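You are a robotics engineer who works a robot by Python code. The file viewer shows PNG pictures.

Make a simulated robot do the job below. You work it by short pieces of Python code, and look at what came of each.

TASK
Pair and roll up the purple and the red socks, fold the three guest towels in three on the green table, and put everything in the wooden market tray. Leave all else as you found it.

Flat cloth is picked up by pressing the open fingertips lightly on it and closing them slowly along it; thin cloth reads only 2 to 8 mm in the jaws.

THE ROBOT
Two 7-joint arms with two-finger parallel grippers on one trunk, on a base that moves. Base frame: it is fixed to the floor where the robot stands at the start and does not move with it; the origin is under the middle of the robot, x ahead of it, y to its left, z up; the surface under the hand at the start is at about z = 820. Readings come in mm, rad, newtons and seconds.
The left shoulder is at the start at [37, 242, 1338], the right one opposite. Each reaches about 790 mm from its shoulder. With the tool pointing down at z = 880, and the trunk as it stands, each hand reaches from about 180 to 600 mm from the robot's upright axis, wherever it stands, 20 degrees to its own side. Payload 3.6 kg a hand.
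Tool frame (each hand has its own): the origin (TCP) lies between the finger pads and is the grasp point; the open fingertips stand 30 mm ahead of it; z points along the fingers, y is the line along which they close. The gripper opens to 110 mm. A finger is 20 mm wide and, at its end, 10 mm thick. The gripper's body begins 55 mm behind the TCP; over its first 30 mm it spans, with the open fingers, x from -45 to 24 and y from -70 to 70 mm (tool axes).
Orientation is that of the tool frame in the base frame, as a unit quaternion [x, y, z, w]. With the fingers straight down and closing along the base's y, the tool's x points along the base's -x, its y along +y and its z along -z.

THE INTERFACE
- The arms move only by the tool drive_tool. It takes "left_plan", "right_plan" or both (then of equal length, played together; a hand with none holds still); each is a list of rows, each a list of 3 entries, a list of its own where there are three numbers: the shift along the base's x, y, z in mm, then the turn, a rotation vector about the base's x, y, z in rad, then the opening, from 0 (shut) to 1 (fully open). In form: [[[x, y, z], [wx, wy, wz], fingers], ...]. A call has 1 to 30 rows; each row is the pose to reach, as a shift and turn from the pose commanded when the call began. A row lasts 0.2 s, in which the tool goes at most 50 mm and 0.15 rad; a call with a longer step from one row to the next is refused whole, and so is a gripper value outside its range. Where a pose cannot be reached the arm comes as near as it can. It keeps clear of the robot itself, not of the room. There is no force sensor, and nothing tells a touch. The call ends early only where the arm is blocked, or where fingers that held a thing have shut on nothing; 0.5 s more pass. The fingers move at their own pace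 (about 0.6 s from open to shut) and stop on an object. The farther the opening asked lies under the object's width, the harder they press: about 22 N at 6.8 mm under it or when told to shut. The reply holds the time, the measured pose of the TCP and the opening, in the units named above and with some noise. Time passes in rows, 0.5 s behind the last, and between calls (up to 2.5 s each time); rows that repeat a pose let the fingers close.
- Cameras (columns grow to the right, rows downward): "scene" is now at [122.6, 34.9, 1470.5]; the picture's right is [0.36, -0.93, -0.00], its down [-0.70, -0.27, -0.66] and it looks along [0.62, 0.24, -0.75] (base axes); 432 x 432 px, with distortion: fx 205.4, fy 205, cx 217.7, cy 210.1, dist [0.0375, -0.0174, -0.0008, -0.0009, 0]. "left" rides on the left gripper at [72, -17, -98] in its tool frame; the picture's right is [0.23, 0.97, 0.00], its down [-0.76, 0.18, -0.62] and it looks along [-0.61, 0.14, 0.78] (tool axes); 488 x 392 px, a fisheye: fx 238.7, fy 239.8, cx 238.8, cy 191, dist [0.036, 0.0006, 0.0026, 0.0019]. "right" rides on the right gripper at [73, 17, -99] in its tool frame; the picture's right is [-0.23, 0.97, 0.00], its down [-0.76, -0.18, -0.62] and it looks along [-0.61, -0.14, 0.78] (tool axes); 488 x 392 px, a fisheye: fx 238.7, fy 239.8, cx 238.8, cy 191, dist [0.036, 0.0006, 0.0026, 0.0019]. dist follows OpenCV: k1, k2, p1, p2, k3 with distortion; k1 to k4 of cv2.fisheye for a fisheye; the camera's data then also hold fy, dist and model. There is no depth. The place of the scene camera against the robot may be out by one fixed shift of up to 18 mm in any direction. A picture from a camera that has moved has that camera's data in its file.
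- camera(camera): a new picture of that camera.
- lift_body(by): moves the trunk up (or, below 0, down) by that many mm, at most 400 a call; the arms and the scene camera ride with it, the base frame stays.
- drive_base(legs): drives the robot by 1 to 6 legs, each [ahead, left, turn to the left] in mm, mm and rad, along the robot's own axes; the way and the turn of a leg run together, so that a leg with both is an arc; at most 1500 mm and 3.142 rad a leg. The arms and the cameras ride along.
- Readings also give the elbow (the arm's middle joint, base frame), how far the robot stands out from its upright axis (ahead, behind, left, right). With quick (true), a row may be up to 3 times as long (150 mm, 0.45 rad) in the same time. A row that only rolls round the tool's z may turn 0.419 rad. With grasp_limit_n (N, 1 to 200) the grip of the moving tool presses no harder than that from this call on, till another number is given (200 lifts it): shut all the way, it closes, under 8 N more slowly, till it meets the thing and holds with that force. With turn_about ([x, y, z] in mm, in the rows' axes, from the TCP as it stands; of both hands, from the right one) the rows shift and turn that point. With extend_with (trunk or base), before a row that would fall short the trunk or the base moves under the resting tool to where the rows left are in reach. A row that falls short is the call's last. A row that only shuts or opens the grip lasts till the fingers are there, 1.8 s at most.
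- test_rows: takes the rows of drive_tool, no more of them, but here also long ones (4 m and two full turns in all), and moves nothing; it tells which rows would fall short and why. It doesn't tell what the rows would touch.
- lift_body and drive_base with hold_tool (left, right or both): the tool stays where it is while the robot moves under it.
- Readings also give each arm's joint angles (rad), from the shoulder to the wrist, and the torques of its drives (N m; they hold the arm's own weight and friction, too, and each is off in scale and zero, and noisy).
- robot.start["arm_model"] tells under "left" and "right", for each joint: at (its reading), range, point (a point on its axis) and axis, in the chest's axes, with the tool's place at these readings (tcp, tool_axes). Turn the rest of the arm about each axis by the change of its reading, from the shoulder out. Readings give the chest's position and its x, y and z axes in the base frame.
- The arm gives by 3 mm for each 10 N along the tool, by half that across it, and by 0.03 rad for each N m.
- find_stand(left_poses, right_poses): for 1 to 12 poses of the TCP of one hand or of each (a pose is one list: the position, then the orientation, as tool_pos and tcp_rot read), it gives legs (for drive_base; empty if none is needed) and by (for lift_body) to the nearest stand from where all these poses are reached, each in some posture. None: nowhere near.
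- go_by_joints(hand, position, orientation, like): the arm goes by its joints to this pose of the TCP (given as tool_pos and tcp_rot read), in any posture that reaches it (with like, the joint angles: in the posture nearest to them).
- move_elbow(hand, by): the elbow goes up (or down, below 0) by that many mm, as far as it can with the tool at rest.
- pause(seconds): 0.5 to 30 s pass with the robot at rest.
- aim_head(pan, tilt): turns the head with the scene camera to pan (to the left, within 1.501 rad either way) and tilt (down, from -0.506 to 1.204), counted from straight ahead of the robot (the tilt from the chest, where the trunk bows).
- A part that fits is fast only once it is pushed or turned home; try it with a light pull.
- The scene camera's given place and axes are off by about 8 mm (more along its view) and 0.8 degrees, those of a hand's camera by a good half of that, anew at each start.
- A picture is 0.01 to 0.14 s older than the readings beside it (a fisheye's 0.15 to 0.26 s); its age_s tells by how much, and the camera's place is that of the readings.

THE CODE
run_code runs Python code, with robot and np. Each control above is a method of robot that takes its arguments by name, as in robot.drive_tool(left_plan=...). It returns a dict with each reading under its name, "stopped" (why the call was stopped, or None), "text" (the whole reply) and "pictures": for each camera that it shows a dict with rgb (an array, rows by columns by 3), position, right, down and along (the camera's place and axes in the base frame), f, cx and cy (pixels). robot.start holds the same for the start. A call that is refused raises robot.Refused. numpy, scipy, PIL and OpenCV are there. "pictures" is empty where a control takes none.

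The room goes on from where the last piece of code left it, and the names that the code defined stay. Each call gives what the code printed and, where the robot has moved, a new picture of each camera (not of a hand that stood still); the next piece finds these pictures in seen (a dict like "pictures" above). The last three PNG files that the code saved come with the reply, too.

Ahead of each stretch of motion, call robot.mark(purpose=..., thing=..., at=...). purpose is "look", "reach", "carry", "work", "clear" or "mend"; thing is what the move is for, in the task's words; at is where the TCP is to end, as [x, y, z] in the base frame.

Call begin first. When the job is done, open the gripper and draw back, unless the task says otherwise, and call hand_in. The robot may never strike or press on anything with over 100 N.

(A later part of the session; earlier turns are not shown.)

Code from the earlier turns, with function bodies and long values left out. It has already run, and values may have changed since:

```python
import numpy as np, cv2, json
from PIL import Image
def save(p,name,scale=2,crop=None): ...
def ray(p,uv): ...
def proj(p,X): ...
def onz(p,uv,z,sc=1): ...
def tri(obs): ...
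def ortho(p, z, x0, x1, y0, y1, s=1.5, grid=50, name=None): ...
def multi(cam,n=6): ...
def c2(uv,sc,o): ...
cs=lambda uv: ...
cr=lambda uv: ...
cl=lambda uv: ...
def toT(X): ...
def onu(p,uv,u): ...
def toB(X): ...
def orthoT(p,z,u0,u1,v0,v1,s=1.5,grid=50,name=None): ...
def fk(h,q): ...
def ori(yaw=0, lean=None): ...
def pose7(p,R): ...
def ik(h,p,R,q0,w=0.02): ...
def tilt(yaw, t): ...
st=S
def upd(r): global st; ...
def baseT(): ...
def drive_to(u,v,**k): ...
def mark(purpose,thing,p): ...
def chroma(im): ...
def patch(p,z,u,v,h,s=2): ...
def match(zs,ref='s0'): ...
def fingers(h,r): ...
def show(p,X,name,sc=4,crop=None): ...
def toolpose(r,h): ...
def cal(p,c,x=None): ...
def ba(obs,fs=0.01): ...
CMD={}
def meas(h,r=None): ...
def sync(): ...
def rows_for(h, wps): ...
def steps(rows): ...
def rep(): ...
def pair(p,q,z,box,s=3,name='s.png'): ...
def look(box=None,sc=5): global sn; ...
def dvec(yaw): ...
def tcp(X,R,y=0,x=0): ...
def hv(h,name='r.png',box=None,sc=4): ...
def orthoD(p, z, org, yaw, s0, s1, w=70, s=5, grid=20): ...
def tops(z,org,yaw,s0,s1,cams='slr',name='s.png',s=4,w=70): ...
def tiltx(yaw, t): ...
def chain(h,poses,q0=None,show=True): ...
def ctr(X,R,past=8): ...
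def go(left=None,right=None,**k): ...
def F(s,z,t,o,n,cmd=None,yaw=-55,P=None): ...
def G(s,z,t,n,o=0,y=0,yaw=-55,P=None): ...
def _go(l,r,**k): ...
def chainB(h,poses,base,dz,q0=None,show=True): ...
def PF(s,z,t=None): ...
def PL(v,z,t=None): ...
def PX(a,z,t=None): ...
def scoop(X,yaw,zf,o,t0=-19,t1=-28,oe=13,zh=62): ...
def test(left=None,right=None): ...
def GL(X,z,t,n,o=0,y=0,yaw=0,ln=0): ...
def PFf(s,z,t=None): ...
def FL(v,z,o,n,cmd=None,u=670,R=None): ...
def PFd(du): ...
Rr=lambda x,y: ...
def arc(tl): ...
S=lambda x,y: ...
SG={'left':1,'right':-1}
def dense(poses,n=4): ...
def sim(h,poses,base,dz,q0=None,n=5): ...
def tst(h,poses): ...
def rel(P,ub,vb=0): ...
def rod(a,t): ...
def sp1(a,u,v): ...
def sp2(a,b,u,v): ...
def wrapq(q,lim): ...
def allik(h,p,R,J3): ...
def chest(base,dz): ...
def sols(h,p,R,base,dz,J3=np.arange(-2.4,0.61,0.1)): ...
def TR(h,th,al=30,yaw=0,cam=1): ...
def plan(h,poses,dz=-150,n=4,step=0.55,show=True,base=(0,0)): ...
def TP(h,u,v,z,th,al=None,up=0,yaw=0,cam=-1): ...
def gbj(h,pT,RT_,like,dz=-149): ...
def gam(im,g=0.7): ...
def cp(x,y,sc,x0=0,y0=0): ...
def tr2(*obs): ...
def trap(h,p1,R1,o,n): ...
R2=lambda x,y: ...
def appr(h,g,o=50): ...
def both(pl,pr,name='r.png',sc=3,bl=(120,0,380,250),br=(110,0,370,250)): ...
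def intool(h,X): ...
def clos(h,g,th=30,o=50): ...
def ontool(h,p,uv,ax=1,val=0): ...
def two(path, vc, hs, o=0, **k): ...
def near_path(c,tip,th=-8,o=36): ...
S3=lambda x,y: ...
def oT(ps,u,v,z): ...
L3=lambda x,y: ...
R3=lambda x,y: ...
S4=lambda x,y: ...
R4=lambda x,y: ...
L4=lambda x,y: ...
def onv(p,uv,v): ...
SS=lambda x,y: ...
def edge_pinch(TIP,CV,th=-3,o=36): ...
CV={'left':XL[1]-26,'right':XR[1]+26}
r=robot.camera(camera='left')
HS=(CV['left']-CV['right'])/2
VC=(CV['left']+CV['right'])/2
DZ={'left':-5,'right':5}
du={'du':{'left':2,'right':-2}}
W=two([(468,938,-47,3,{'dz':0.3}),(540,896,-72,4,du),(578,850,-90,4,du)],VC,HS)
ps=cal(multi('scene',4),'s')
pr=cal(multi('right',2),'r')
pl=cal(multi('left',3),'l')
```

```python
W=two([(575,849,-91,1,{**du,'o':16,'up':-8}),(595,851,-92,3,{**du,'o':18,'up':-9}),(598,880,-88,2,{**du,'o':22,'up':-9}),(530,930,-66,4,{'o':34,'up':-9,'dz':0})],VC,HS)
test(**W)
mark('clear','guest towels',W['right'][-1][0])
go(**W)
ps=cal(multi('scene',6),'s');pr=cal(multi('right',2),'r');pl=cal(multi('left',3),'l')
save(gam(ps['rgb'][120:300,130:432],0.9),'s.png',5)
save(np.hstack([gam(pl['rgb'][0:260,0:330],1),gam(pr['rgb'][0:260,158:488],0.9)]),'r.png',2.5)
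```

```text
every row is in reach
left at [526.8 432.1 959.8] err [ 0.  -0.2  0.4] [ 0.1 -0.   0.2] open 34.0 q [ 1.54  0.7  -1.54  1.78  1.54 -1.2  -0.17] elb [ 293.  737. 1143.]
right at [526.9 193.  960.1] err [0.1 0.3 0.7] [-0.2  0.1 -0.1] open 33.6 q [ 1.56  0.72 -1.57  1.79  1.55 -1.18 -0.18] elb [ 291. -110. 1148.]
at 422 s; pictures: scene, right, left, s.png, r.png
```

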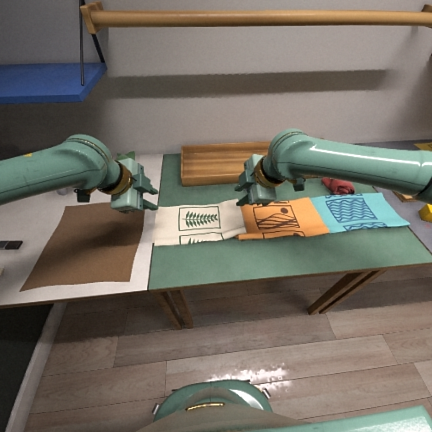

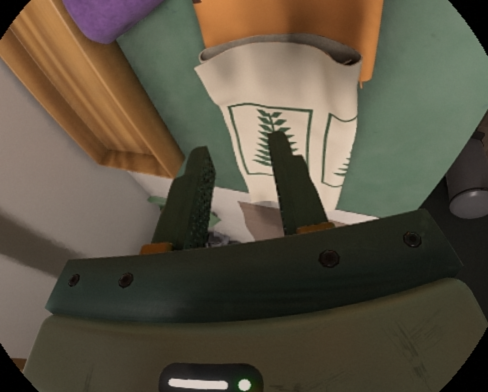

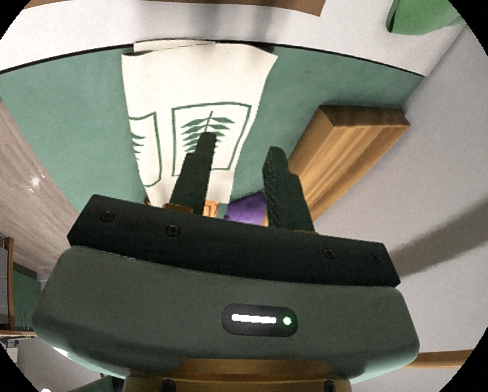

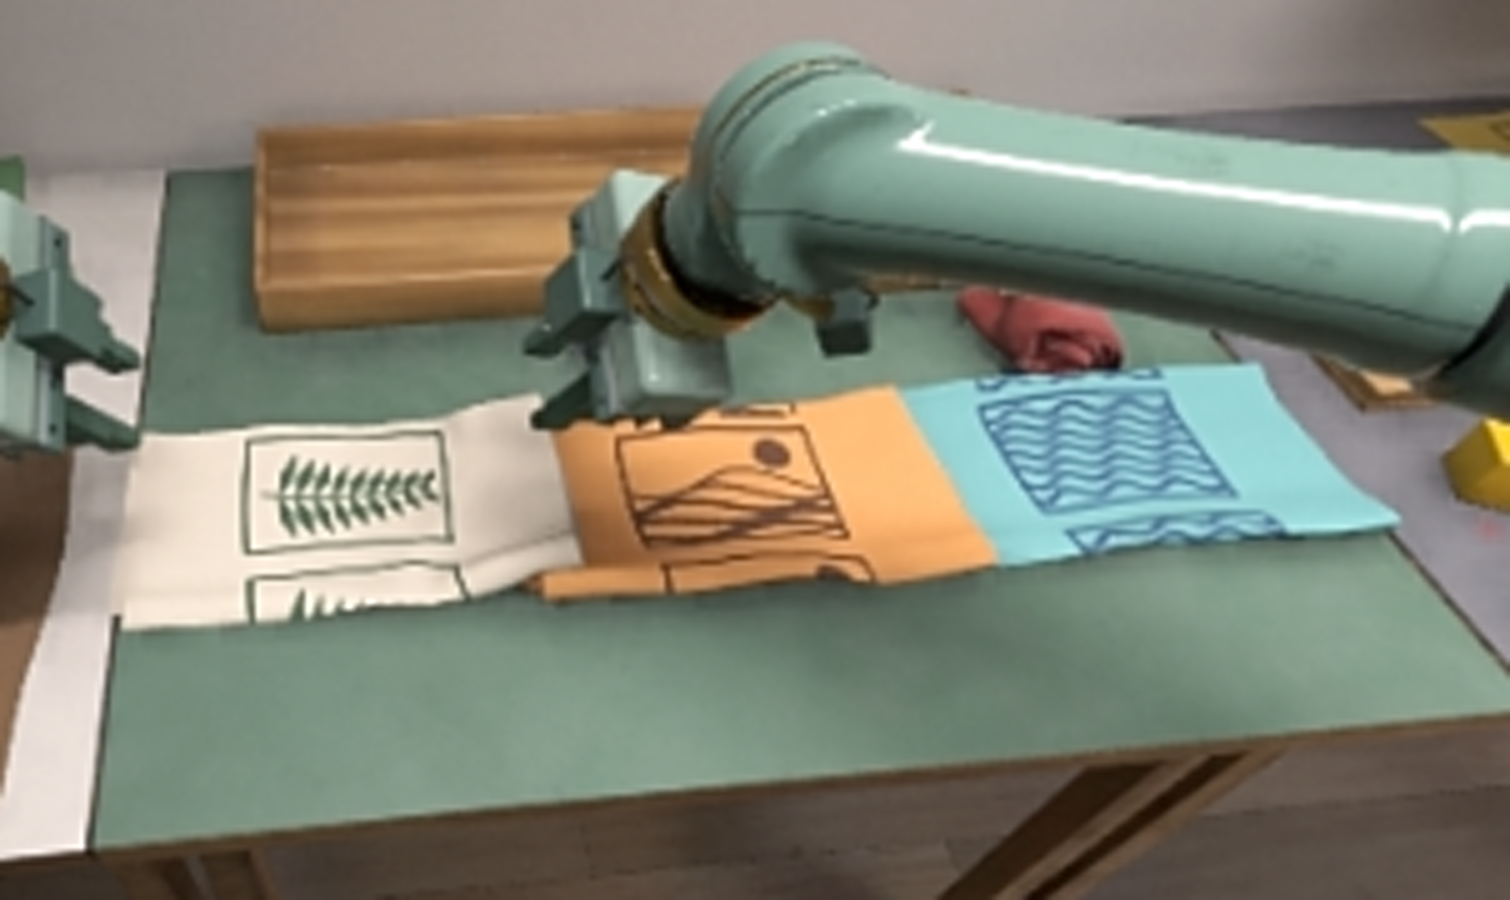

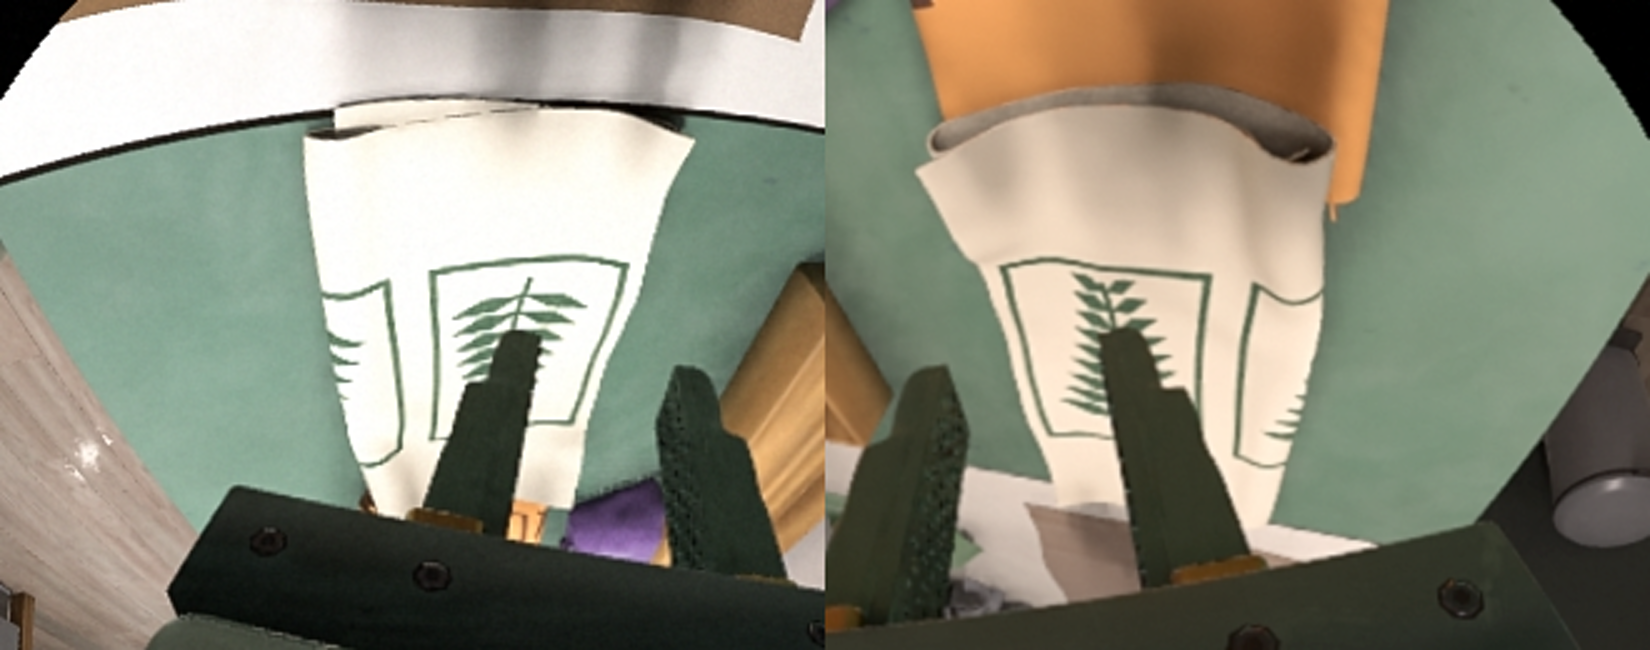

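```python
a=orthoT(pl,827,420,640,150,480,3,20,'l.png');b=orthoT(pr,831,420,640,150,480,3,20,'r.png')
S5=lambda x,y:cp(x,y,5,130,120)
print('rim',[toT(onz(ps,S5(*q),860))[0].round(0) for q in[(253,290),(257,130),(520,272)]])
print('floor back/left',[toT(onz(ps,S5(*q),z))[0].round(0) for z in(826,830,834) for q in[(272,172),(268,270)]])
print('near fold',[toT(onz(ps,S5(*q),826))[0].round(0) for q in[(122,632),(250,622),(400,606),(470,598),(520,580)]])
```

```text
rim [array([712., 371., 860.]), array([916., 372., 860.]), array([717., 179., 860.])]
floor back/left [array([906., 364., 826.]), array([775., 365., 826.]), array([900., 363., 830.]), array([770., 365., 830.]), array([894., 363., 834.]), array([766., 364., 834.])]
near fold [array([459., 443., 826.]), array([460., 371., 826.]), array([463., 284., 826.]), array([465., 243., 826.]), array([475., 212., 826.])]
at 422 s; pictures: l.png, r.png
```

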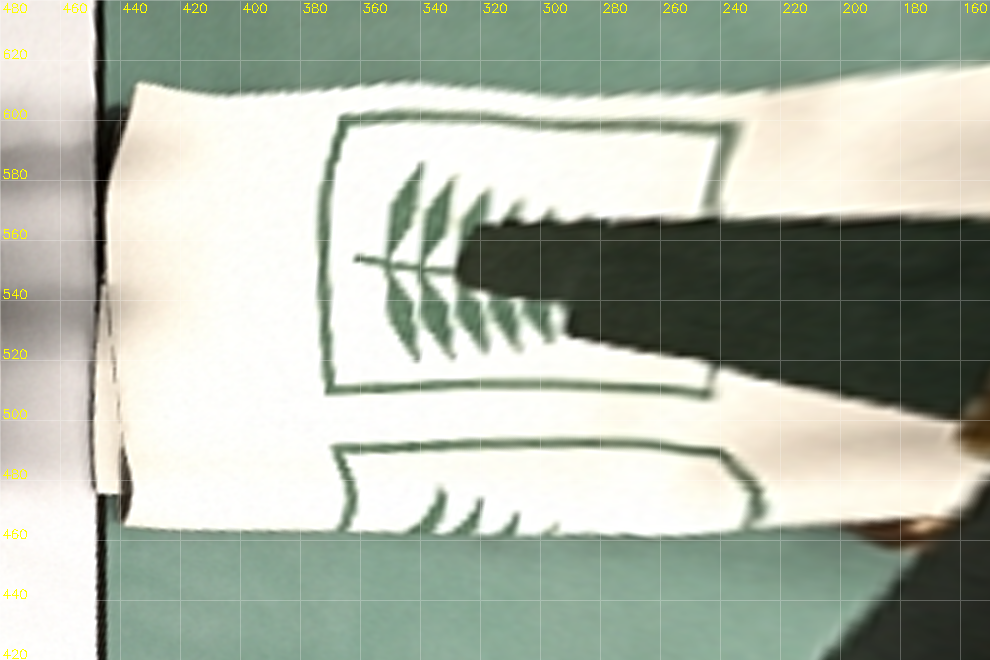

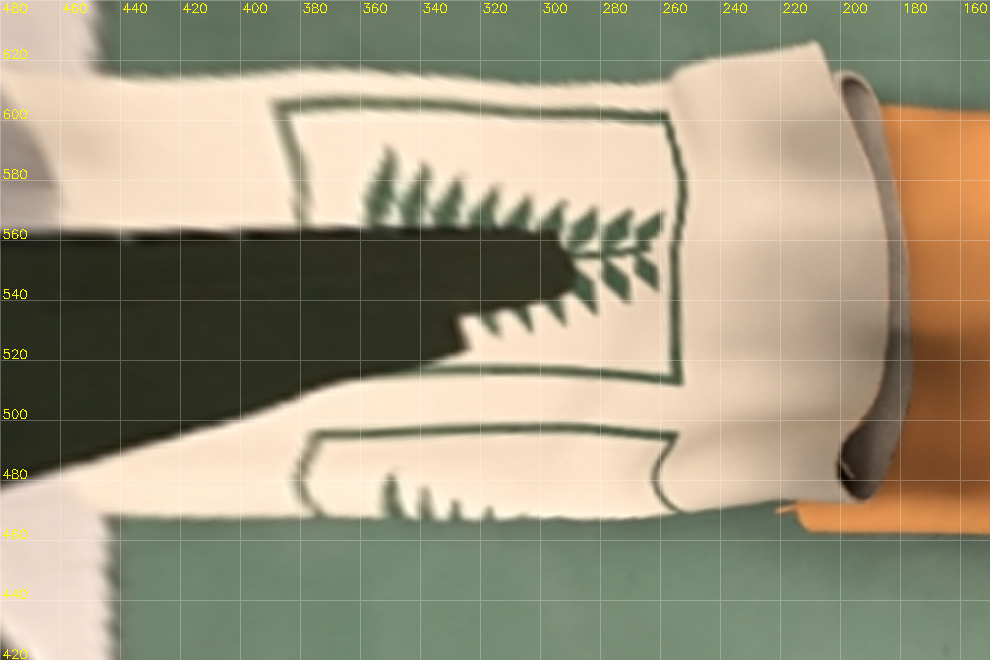

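```python
look(sc=2.5)
pl=cal(multi('left',3),'l');pr=cal(multi('right',3),'r')
save(np.hstack([gam(pl['rgb'],0.85),gam(pr['rgb'])]),'r.png',1.7)
rep();print(baseT(),DZ)
ps=cal(sn,'s')
orthoT(ps,828,330,940,-380,480,1.4,50,'o.png')
```

```text
left at [526.8 432.1 959.8] err [ 0.  -0.2  0.4] [ 0.1 -0.   0.2] open 34.0 q [ 1.54  0.7  -1.54  1.78  1.54 -1.2  -0.17] elb [ 293.  737. 1143.]
right at [526.9 193.  960.1] err [0.1 0.3 0.7] [-0.2  0.1 -0.1] open 33.6 q [ 1.56  0.72 -1.57  1.79  1.55 -1.18 -0.18] elb [ 291. -110. 1148.]
(array([-31.7, 314.5]), -0.0001) {'left': -5, 'right': 5}
at 422 s; pictures: s.png, r.png, o.png
```

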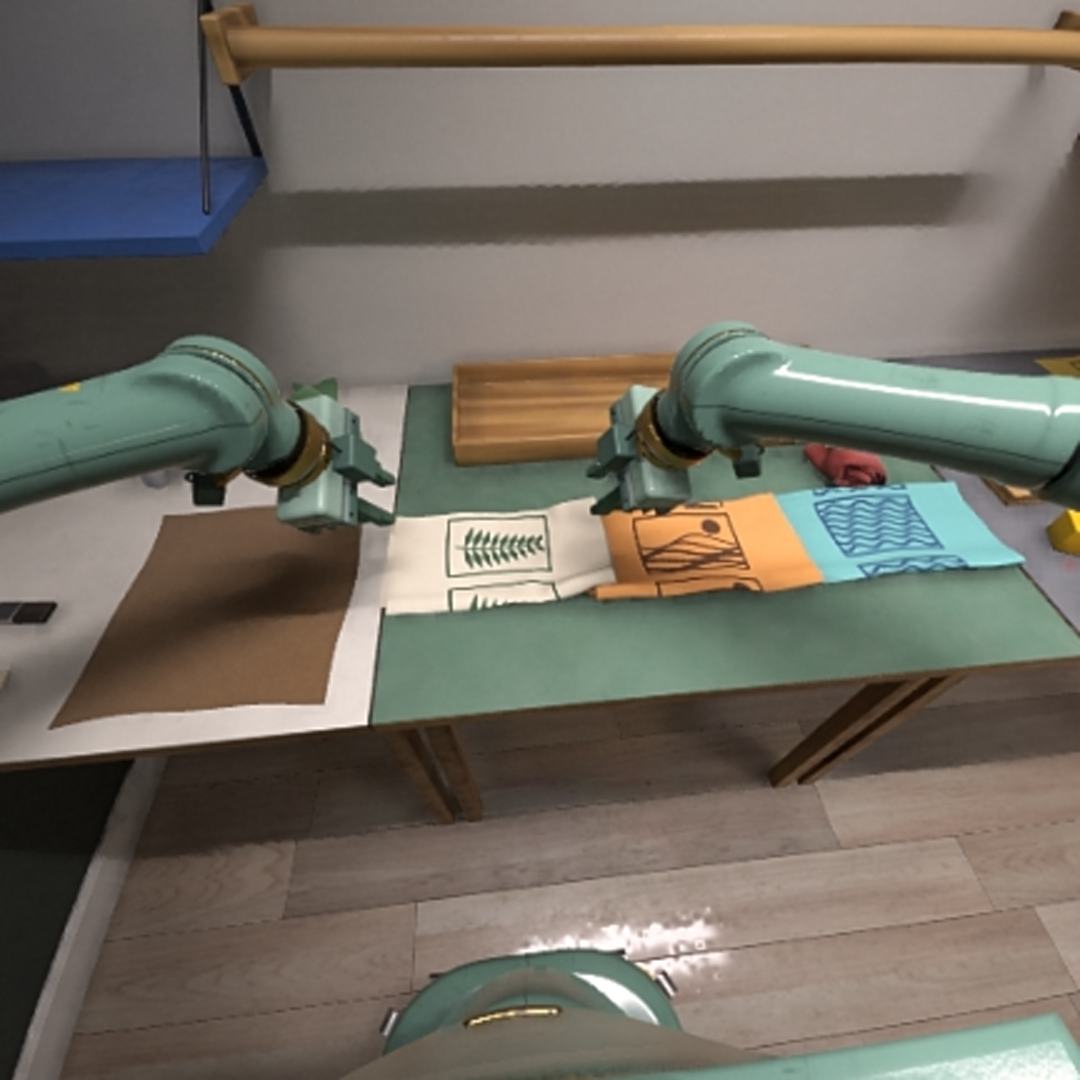

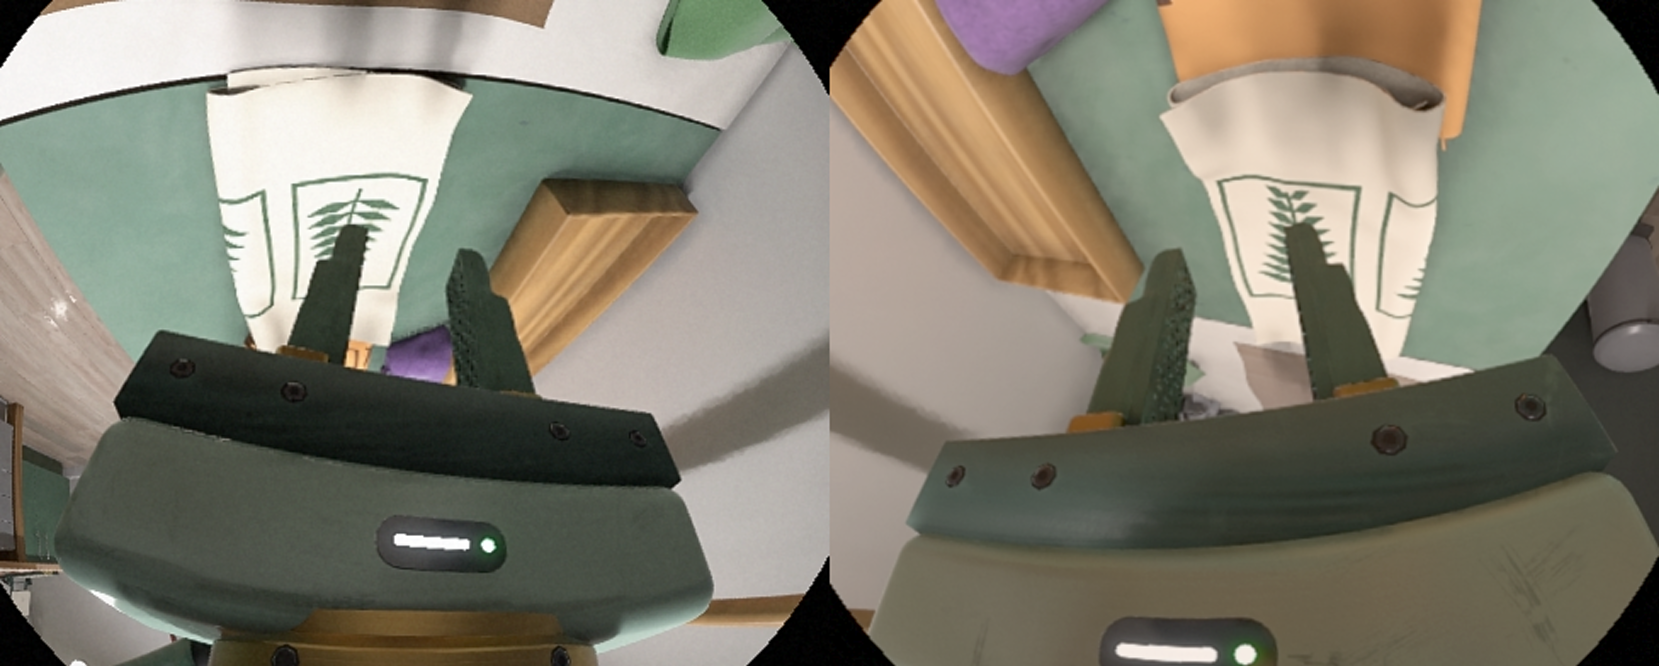

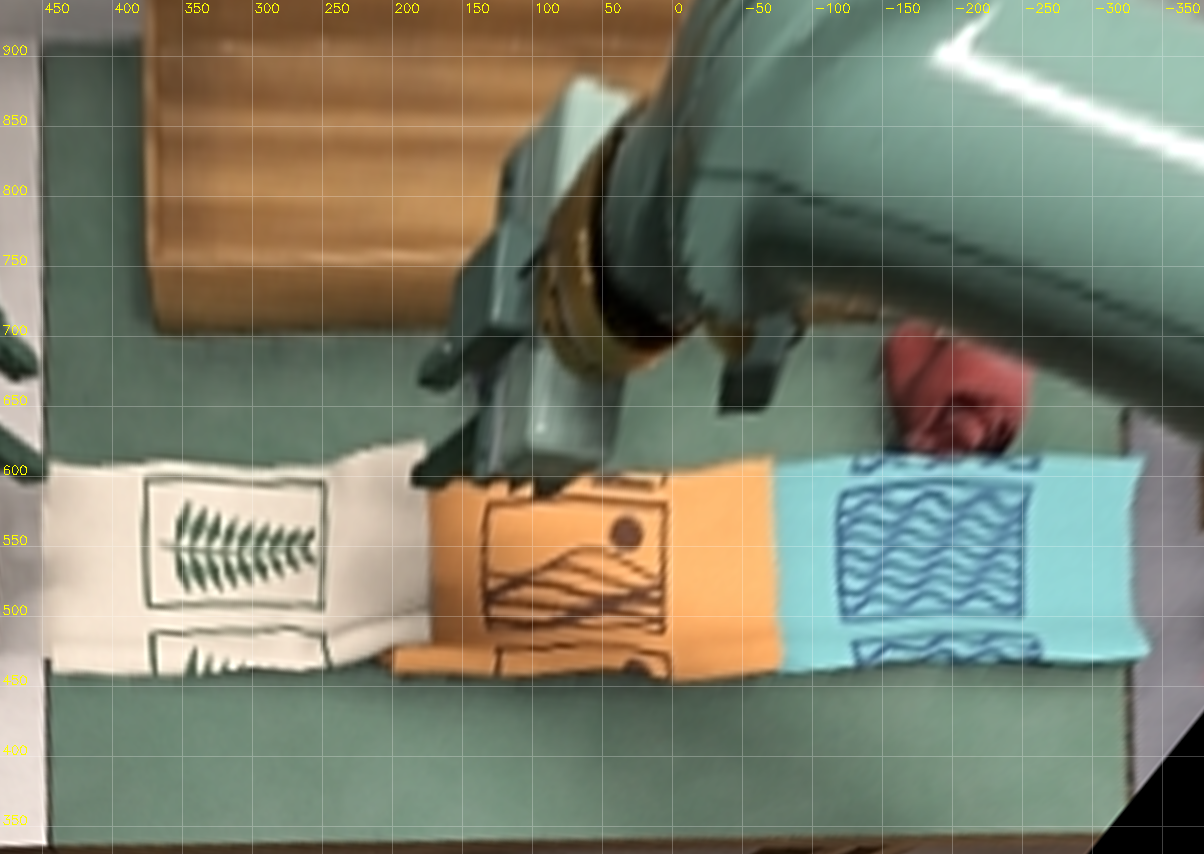

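```python
print({k:v for k,v in st.items() if k not in('text','pictures')})
a=orthoT(pl,826,420,660,300,480,3,20,'a.png');b=orthoT(pr,835,420,660,140,320,3,20,'b.png')
A=np.array(Image.open('a.png'))[...,:3];B=np.array(Image.open('b.png'))[...,:3]
save(np.hstack([A,gam(B)]),'o.png',1.2)
b=baseT()[0]
for h in SG:
    v=315+SG[h]*80
    P=[CMD[h],TP(h,480,v,850,-85,al=4),TP(h,480,v,822,-85,al=4),TP(h,505,v,823,-72,al=4),TP(h,560,v,900,-62,al=6),TP(h,590,v,1000,-50,al=10)]
    plan(h,P,base=b)
    v=60+SG[h]*80
    P=[TP(h,717,v,1000,-50,al=10),TP(h,865,v,970,-45,al=10),TP(h,850,v,915,-48,al=10),TP(h,780,v,850,-62,al=10),TP(h,740,v,900,-65,al=10),TP(h,470,v,850,-85,al=4)]
    plan(h,P,base=(95,60))
```

```text
{'stopped': None, 't': 421.8, 'left_tool_pos': [417.0, 538.8, 959.8], 'left_tcp_rot': [0.628, 0.732, 0.055, 0.26], 'left_opening': 34.0, 'left_joint angles': [1.541, 0.7, -1.539, 1.782, 1.539, -1.196, -0.169], 'left_joint torques': [18.19, 0.57, 5.3, 0.97, -0.33, 0.22, 0.07], 'left_elbow': [121.1, 784.1, 1142.9], 'right_tool_pos': [470.5, 305.8, 960.1], 'right_tcp_rot': [0.776, -0.573, -0.004, -0.264], 'right_opening': 33.6, 'right_joint angles': [1.56, 0.724, -1.566, 1.791, 1.55, -1.176, -0.182], 'right_joint torques': [15.62, -0.6, 7.05, 1.77, 0.06, 0.0, -0.13], 'right_elbow': [308.1, -42.0, 1147.9], "left joints allow a turn about the tool's z of": [2.793, -3.142], "right joints allow a turn about the tool's z of": [3.142, -2.793], 'trunk travel left (down, up)': [-303.0, 460.0], 'robot x, y, heading': [-101.1, 299.5, 0.225], 'stands out': [600.0, 310.0, 490.0, 490.0], 'chest position': [-50.0, 312.6, 1189.6], 'chest axes': [[0.9639, 0.2229, -0.1455], [-0.2253, 0.9743, 0.0001], [0.1418, 0.0327, 0.9894]], 'head pan, tilt': [-0.099, 0.848]}
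left cost 0.16 min margin 0.77
   [527. 432. 959.] [ 1.74  0.7  -1.8   1.79  1.56 -1.01 -0.17] [ 300.  734. 1185.] 0.77
   [477. 397. 880.] [ 1.61  0.43 -1.8   1.61  1.81 -1.43  0.06] [ 336.  659. 1148.] 0.77
   [477. 397. 852.] [ 1.54  0.41 -1.8   1.57  1.74 -1.39  0.04] [ 334.  655. 1129.] 0.77
   [496. 397. 851.] [ 1.51  0.44 -1.8   1.66  1.42 -1.34  0.18] [ 329.  664. 1121.] 0.77
   [546. 398. 926.] [ 1.67  0.46 -1.8   1.67  1.39 -1.28  0.15] [ 334.  670. 1165.] 0.77
   [ 571.  400. 1023.] [ 1.84  0.53 -1.8   1.76  1.31 -1.21  0.16] [ 325.  689. 1216.] 0.77
left cost 0.76 min margin 0.62
   [ 698.  145. 1023.] [ 1.84  0.53 -1.8   1.76  1.31 -1.21  0.16] [ 452.  434. 1216.] 0.77
   [844. 145. 991.] [ 1.7   0.22 -1.8   0.95  1.38 -0.82 -0.42] [ 480.  343. 1176.] 0.63
   [830. 145. 937.] [ 1.62  0.22 -1.8   0.95  1.33 -0.79 -0.41] [ 478.  342. 1148.] 0.62
   [766. 145. 876.] [ 1.56  0.28 -1.8   1.09  1.5  -0.95 -0.37] [ 472.  361. 1130.] 0.68
   [728. 145. 927.] [ 1.67  0.39 -1.8   1.36  1.57 -1.11 -0.2 ] [ 468.  394. 1167.] 0.77
   [467. 142. 880.] [ 1.63  0.52 -1.9   2.15  1.63 -1.48  0.56] [ 452.  433. 1152.] 0.67
right cost 0.17 min margin 0.77
   [527. 193. 959.] [ 1.74  0.71 -1.8   1.8   1.56 -1.01 -0.18] [ 298. -108. 1185.] 0.77
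   [477. 233. 880.] [ 1.61  0.42 -1.8   1.61  1.81 -1.43  0.07] [ 336.  -29. 1148.] 0.77
   [477. 233. 852.] [ 1.54  0.41 -1.8   1.57  1.74 -1.4   0.04] [ 335.  -25. 1129.] 0.77
   [496. 233. 851.] [ 1.51  0.44 -1.8   1.66  1.42 -1.34  0.18] [ 330.  -34. 1121.] 0.77
   [546. 232. 926.] [ 1.67  0.46 -1.8   1.67  1.39 -1.28  0.15] [ 334.  -40. 1165.] 0.77
   [ 571.  230. 1023.] [ 1.84  0.53 -1.8   1.76  1.31 -1.21  0.17] [ 325.  -59. 1216.] 0.77
right cost 0.76 min margin 0.62
   [ 698.  -25. 1023.] [ 1.84  0.53 -1.8   1.76  1.31 -1.21  0.16] [ 452. -314. 1216.] 0.77
   [844. -25. 991.] [ 1.7   0.22 -1.8   0.95  1.38 -0.82 -0.42] [ 480. -223. 1176.] 0.62
   [830. -25. 937.] [ 1.62  0.22 -1.8   0.95  1.33 -0.79 -0.41] [ 478. -222. 1148.] 0.62
   [766. -25. 876.] [ 1.56  0.28 -1.8   1.09  1.5  -0.95 -0.37] [ 472. -241. 1130.] 0.68
   [728. -25. 927.] [ 1.67  0.39 -1.8   1.36  1.57 -1.11 -0.2 ] [ 468. -274. 1167.] 0.77
   [467. -22. 880.] [ 1.63  0.52 -1.9   2.15  1.63 -1.48  0.56] [ 452. -313. 1152.] 0.67
at 422 s; pictures: a.png, b.png, o.png
```

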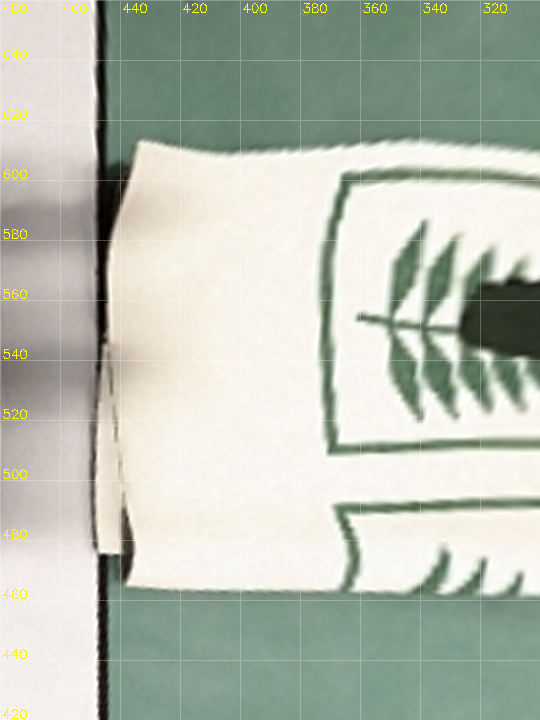

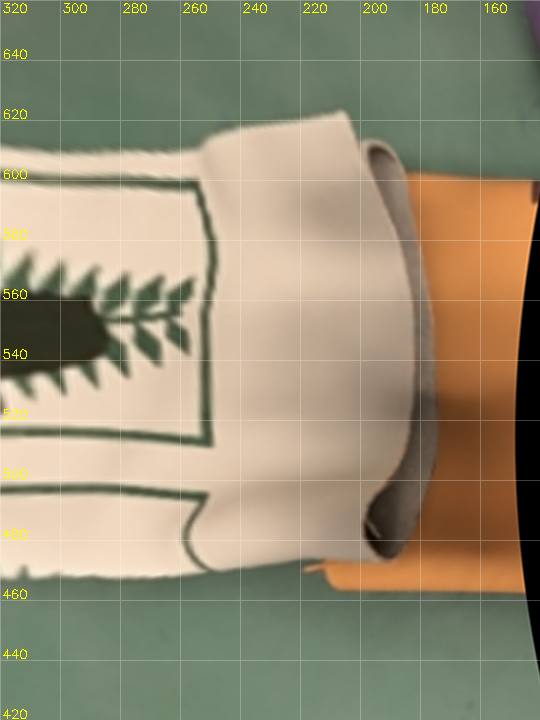

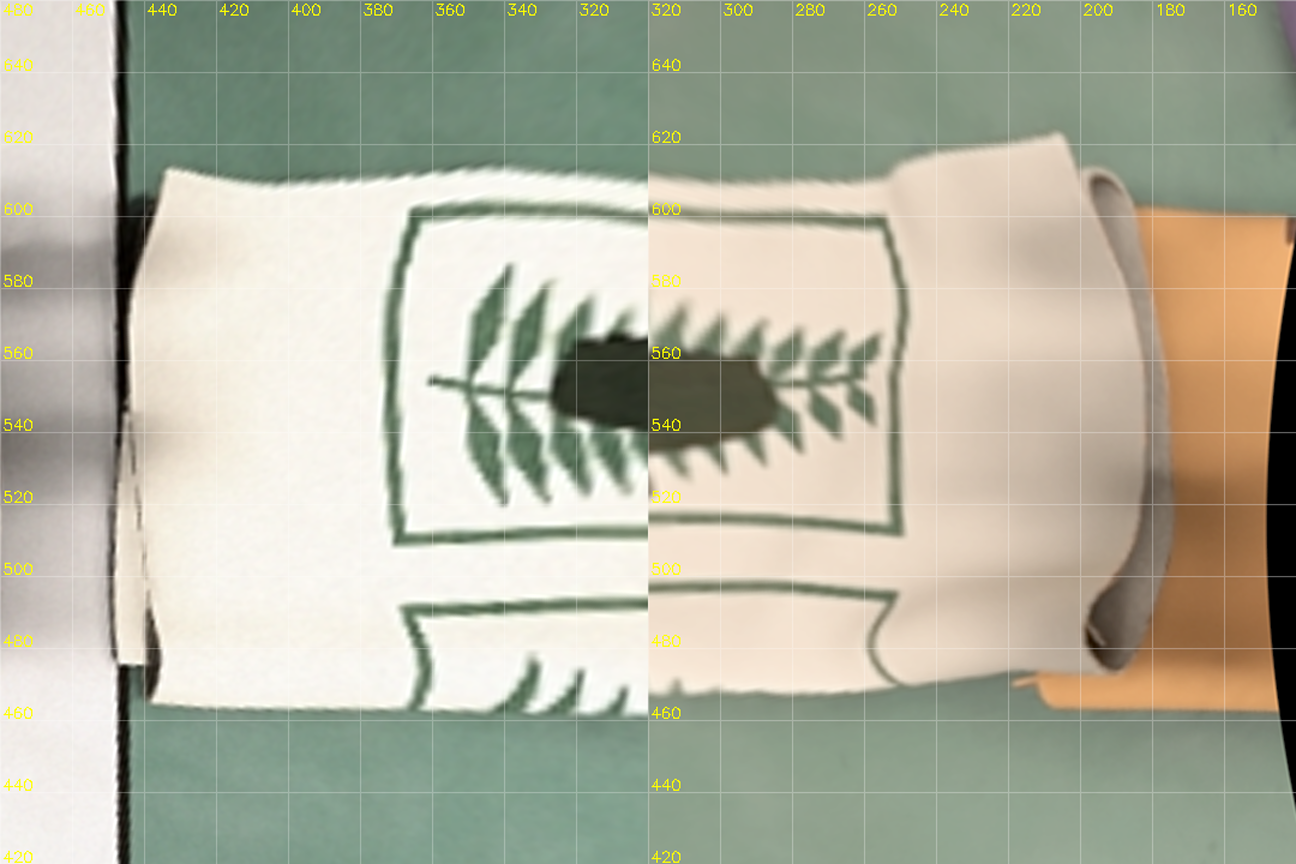

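```python
ZT={'left':819.5,'right':823.}
def PK(h,uf,v,o,dz=0,th=None,al=4,hz=5.5):
    phi=np.degrees(np.arcsin(hz/(o+10)))
    return TP(h,uf,v,ZT[h]+hz+dz,-90+phi if th is None else th,al=al,up=o/2)
UF={'left':509.,'right':516.};VV={'left':390.,'right':242.}
W={h:[(*PK(h,UF[h]+4,VV[h]+SG[h]*4,56,dz=40,th=-81,al=6),56,5),(*PK(h,UF[h],VV[h],56,dz=10),56,2),(*PK(h,UF[h],VV[h],56,dz=0.5),56,2)] for h in SG}
mark('reach','white guest towel',W['left'][-1][0])
go(**W)
rep();print(st['left_joint torques'],st['right_joint torques'])
pl=cal(multi('left',3),'l');pr=cal(multi('right',3),'r');both(pl,pr,sc=2.6,bl=(90,0,410,260),br=(80,0,400,260))
```

```text
left at [478.4 392.  854.6] err [-0.2 -0.1  1.6] [ 0.   0.  -0.1] open 55.9 q [ 1.49  0.39 -1.72  1.54  1.74 -1.47  0.05] elb [ 330.  652. 1117.]
right at [485.7 240.7 858.1] err [0.1 0.8 1.6] [0.  0.1 0. ] open 55.4 q [ 1.52  0.39 -1.73  1.52  1.76 -1.45  0.02] elb [ 334.  -17. 1123.]
left at [478.4 392.  854.6] err [-0.2 -0.1  1.6] [ 0.   0.  -0.1] open 55.9 q [ 1.49  0.39 -1.72  1.54  1.74 -1.47  0.05] elb [ 330.  652. 1117.]
right at [485.7 240.7 858.1] err [0.1 0.8 1.6] [0.  0.1 0. ] open 55.4 q [ 1.52  0.39 -1.73  1.52  1.76 -1.45  0.02] elb [ 334.  -17. 1123.]
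[16.99, -0.8, 4.03, 0.6, -0.25, -0.01, 0.04] [14.42, -0.22, 5.23, 2.06, 0.26, -0.28, -0.1]
at 424 s; pictures: scene, right, left, r.png
```

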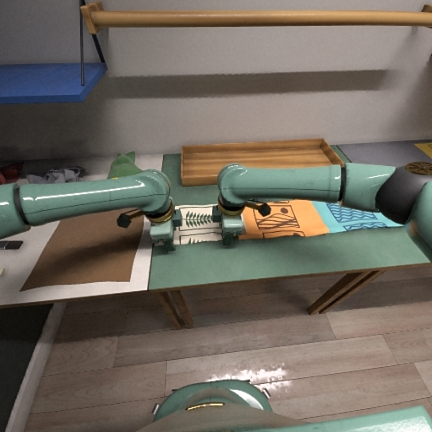

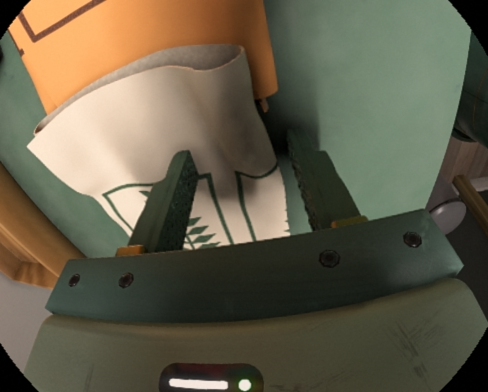

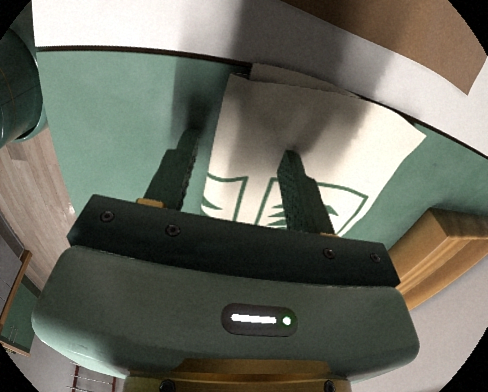

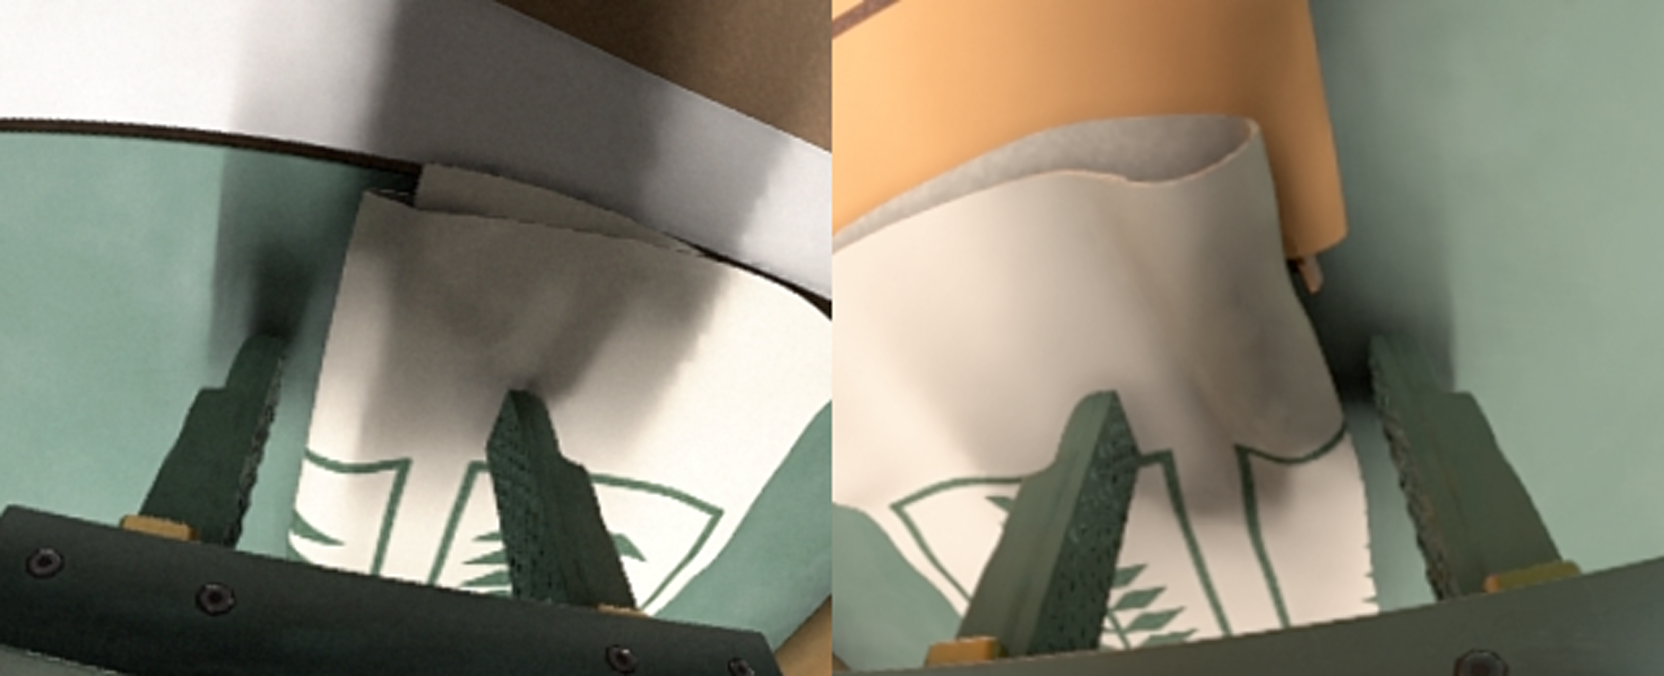

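```python
r=robot.camera(camera='left');print([k for k in r]);print(r['text'][:600])
pl=cal(multi('left',6),'l');pr=cal(multi('right',6),'r')
both(pl,pr,sc=7,bl=(150,80,260,180),br=(230,80,340,180))
for h,p in(('left',pl),('right',pr)):
    P,R=meas(h)
    for y in(-28,28):
        for x in(-10,10):
            X=P+R@np.array([x,y,30.]);print(h,x,y,X.round(1),oT(p,*X).round(1))
```

```text
['stopped', 'text', 'taken', 'pictures']
taken
left -10 -28 [452.9 380.  823.1] [197.8 157.5]
left 10 -28 [453.  399.9 821.8] [202.1 130.8]
left -10 28 [508.7 379.9 827.8] [277.4 173.4]
left 10 28 [508.8 399.9 826.4] [287.  149.1]
right -10 -28 [516.  252.8 831.3] [199.8 177.4]
right 10 -28 [516.1 232.9 829.9] [189.2 149.8]
right -10 28 [460.2 252.8 826.7] [290.  160.6]
right 10 28 [460.3 232.9 825.3] [286.1 130.1]
at 424 s; pictures: r.png
```

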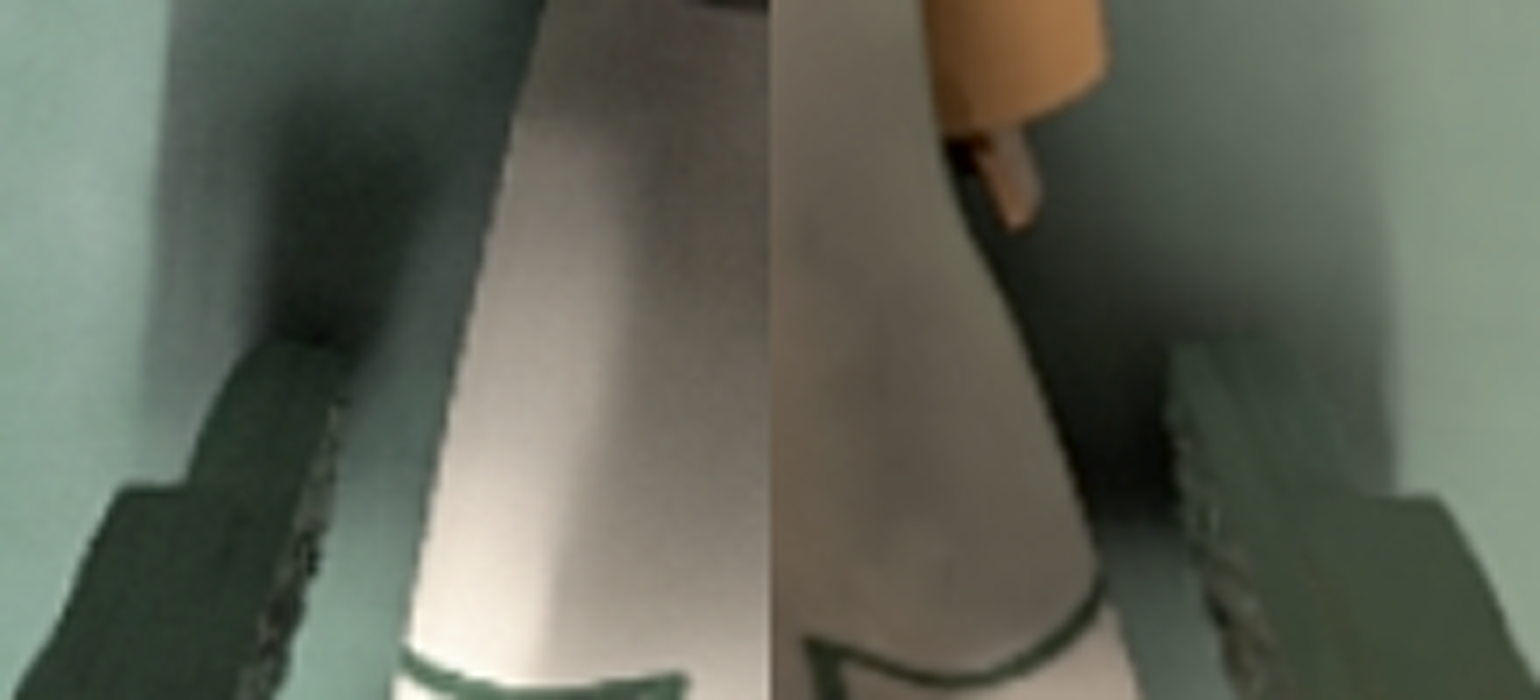

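```python
DD={'left':-2.,'right':-3.5}
W={h:[(*PK(h,UF[h],VV[h],56,dz=DD[h]),56,1),(*PK(h,UF[h],VV[h],56,dz=DD[h]),56,1)] for h in SG}
mark('reach','white guest towel',W['left'][-1][0])
go(**W)
print(st['left_joint torques'],st['right_joint torques'])
pl=cal(multi('left',3),'l');pr=cal(multi('right',3),'r');both(pl,pr,sc=2.6,bl=(90,0,410,260),br=(80,0,400,260))
```

```text
left at [478.3 392.  854.4] err [-0.3 -0.1  3.9] [ 0.1  0.2 -0.1] open 55.5 q [ 1.49  0.39 -1.72  1.53  1.74 -1.47  0.04] elb [ 330.  651. 1117.]
right at [485.6 240.8 857.9] err [0.  0.9 5.4] [0.1 0.2 0. ] open 55.0 q [ 1.51  0.39 -1.73  1.51  1.76 -1.46  0.02] elb [ 334.  -16. 1122.]
[15.67, -1.1, 2.92, 0.81, 0.1, 0.09, 0.03] [11.43, -1.47, 2.97, 2.08, 0.5, -0.16, -0.15]
at 425 s; pictures: scene, r.png
```

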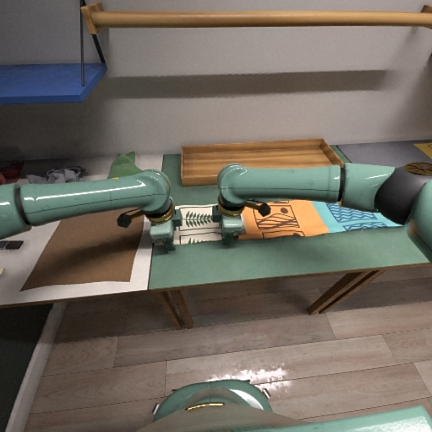

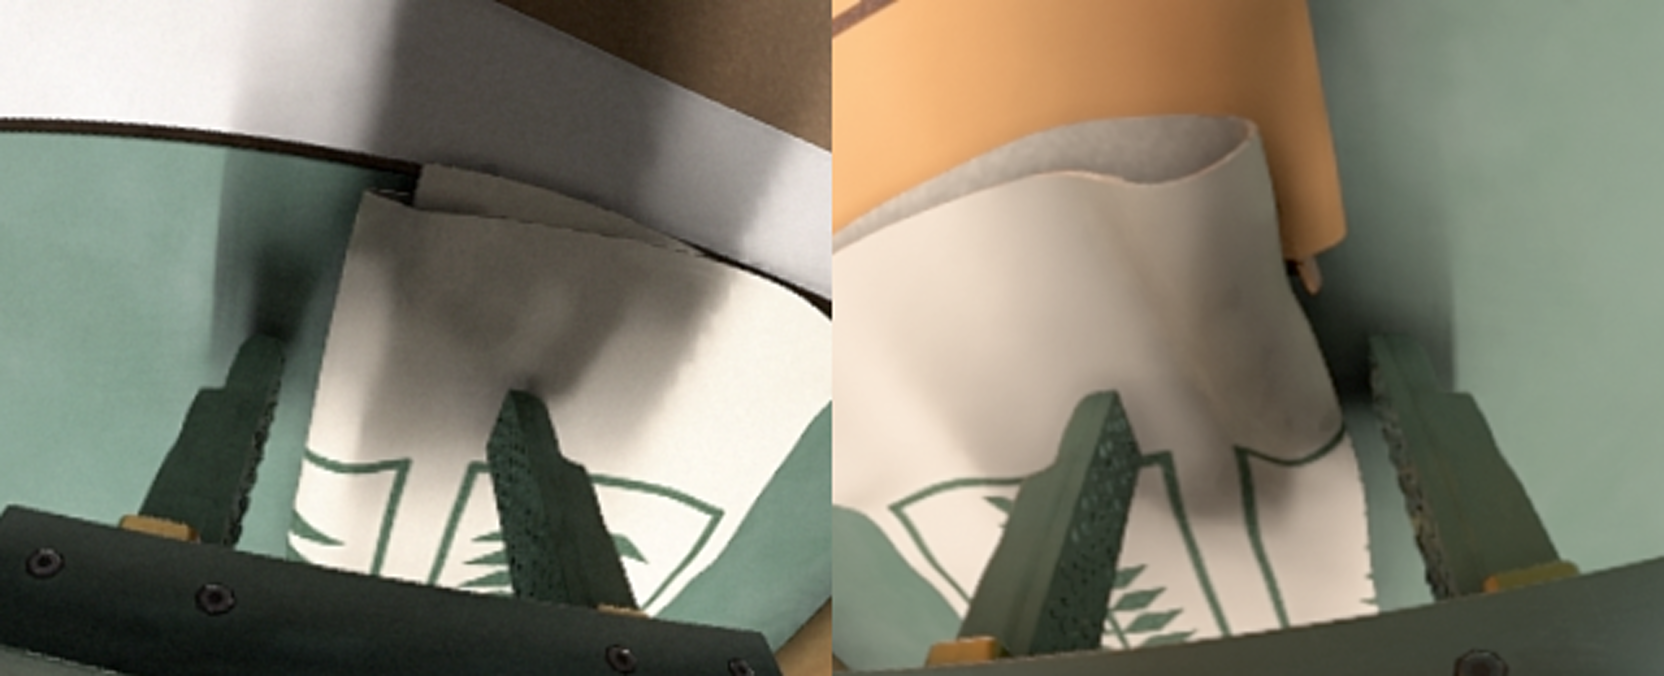

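```python
def scoop(UF,VV,o0=56,dz=0.5):
    os_=list(np.linspace(o0,14,8)[1:])
    return {h:[(*PK(h,UF[h],VV[h],o,dz=dz,hz=5.),o,1) for o in os_]+[(*PK(h,UF[h],VV[h],7,dz=dz,hz=5.),0,1),(*PK(h,UF[h],VV[h],7,dz=dz,hz=5.),0,2)] for h in SG}
W=scoop(UF,VV,dz=1.)
mark('reach','white guest towel',W['left'][-1][0])
go(**W)
pl=cal(multi('left',3),'l');pr=cal(multi('right',3),'r');both(pl,pr,sc=2.6,bl=(90,0,410,260),br=(80,0,400,260))
look((120,170,290,280),6)
```

```text
left at [496.1 392.  853.7] err [-0.7 -0.1  0.6] [-0.2 -0.1 -0.2] open 4.6 q [ 1.49  0.42 -1.76  1.63  1.44 -1.37  0.15] elb [ 326.  661. 1116.]
right at [503.6 241.1 860.2] err [-0.2  1.2  3.6] [ 0.4 -0.   0.2] open 4.8 q [ 1.5   0.42 -1.75  1.61  1.47 -1.37  0.13] elb [ 330.  -26. 1120.]
at 427 s; pictures: scene, right, left, r.png, s.png
```

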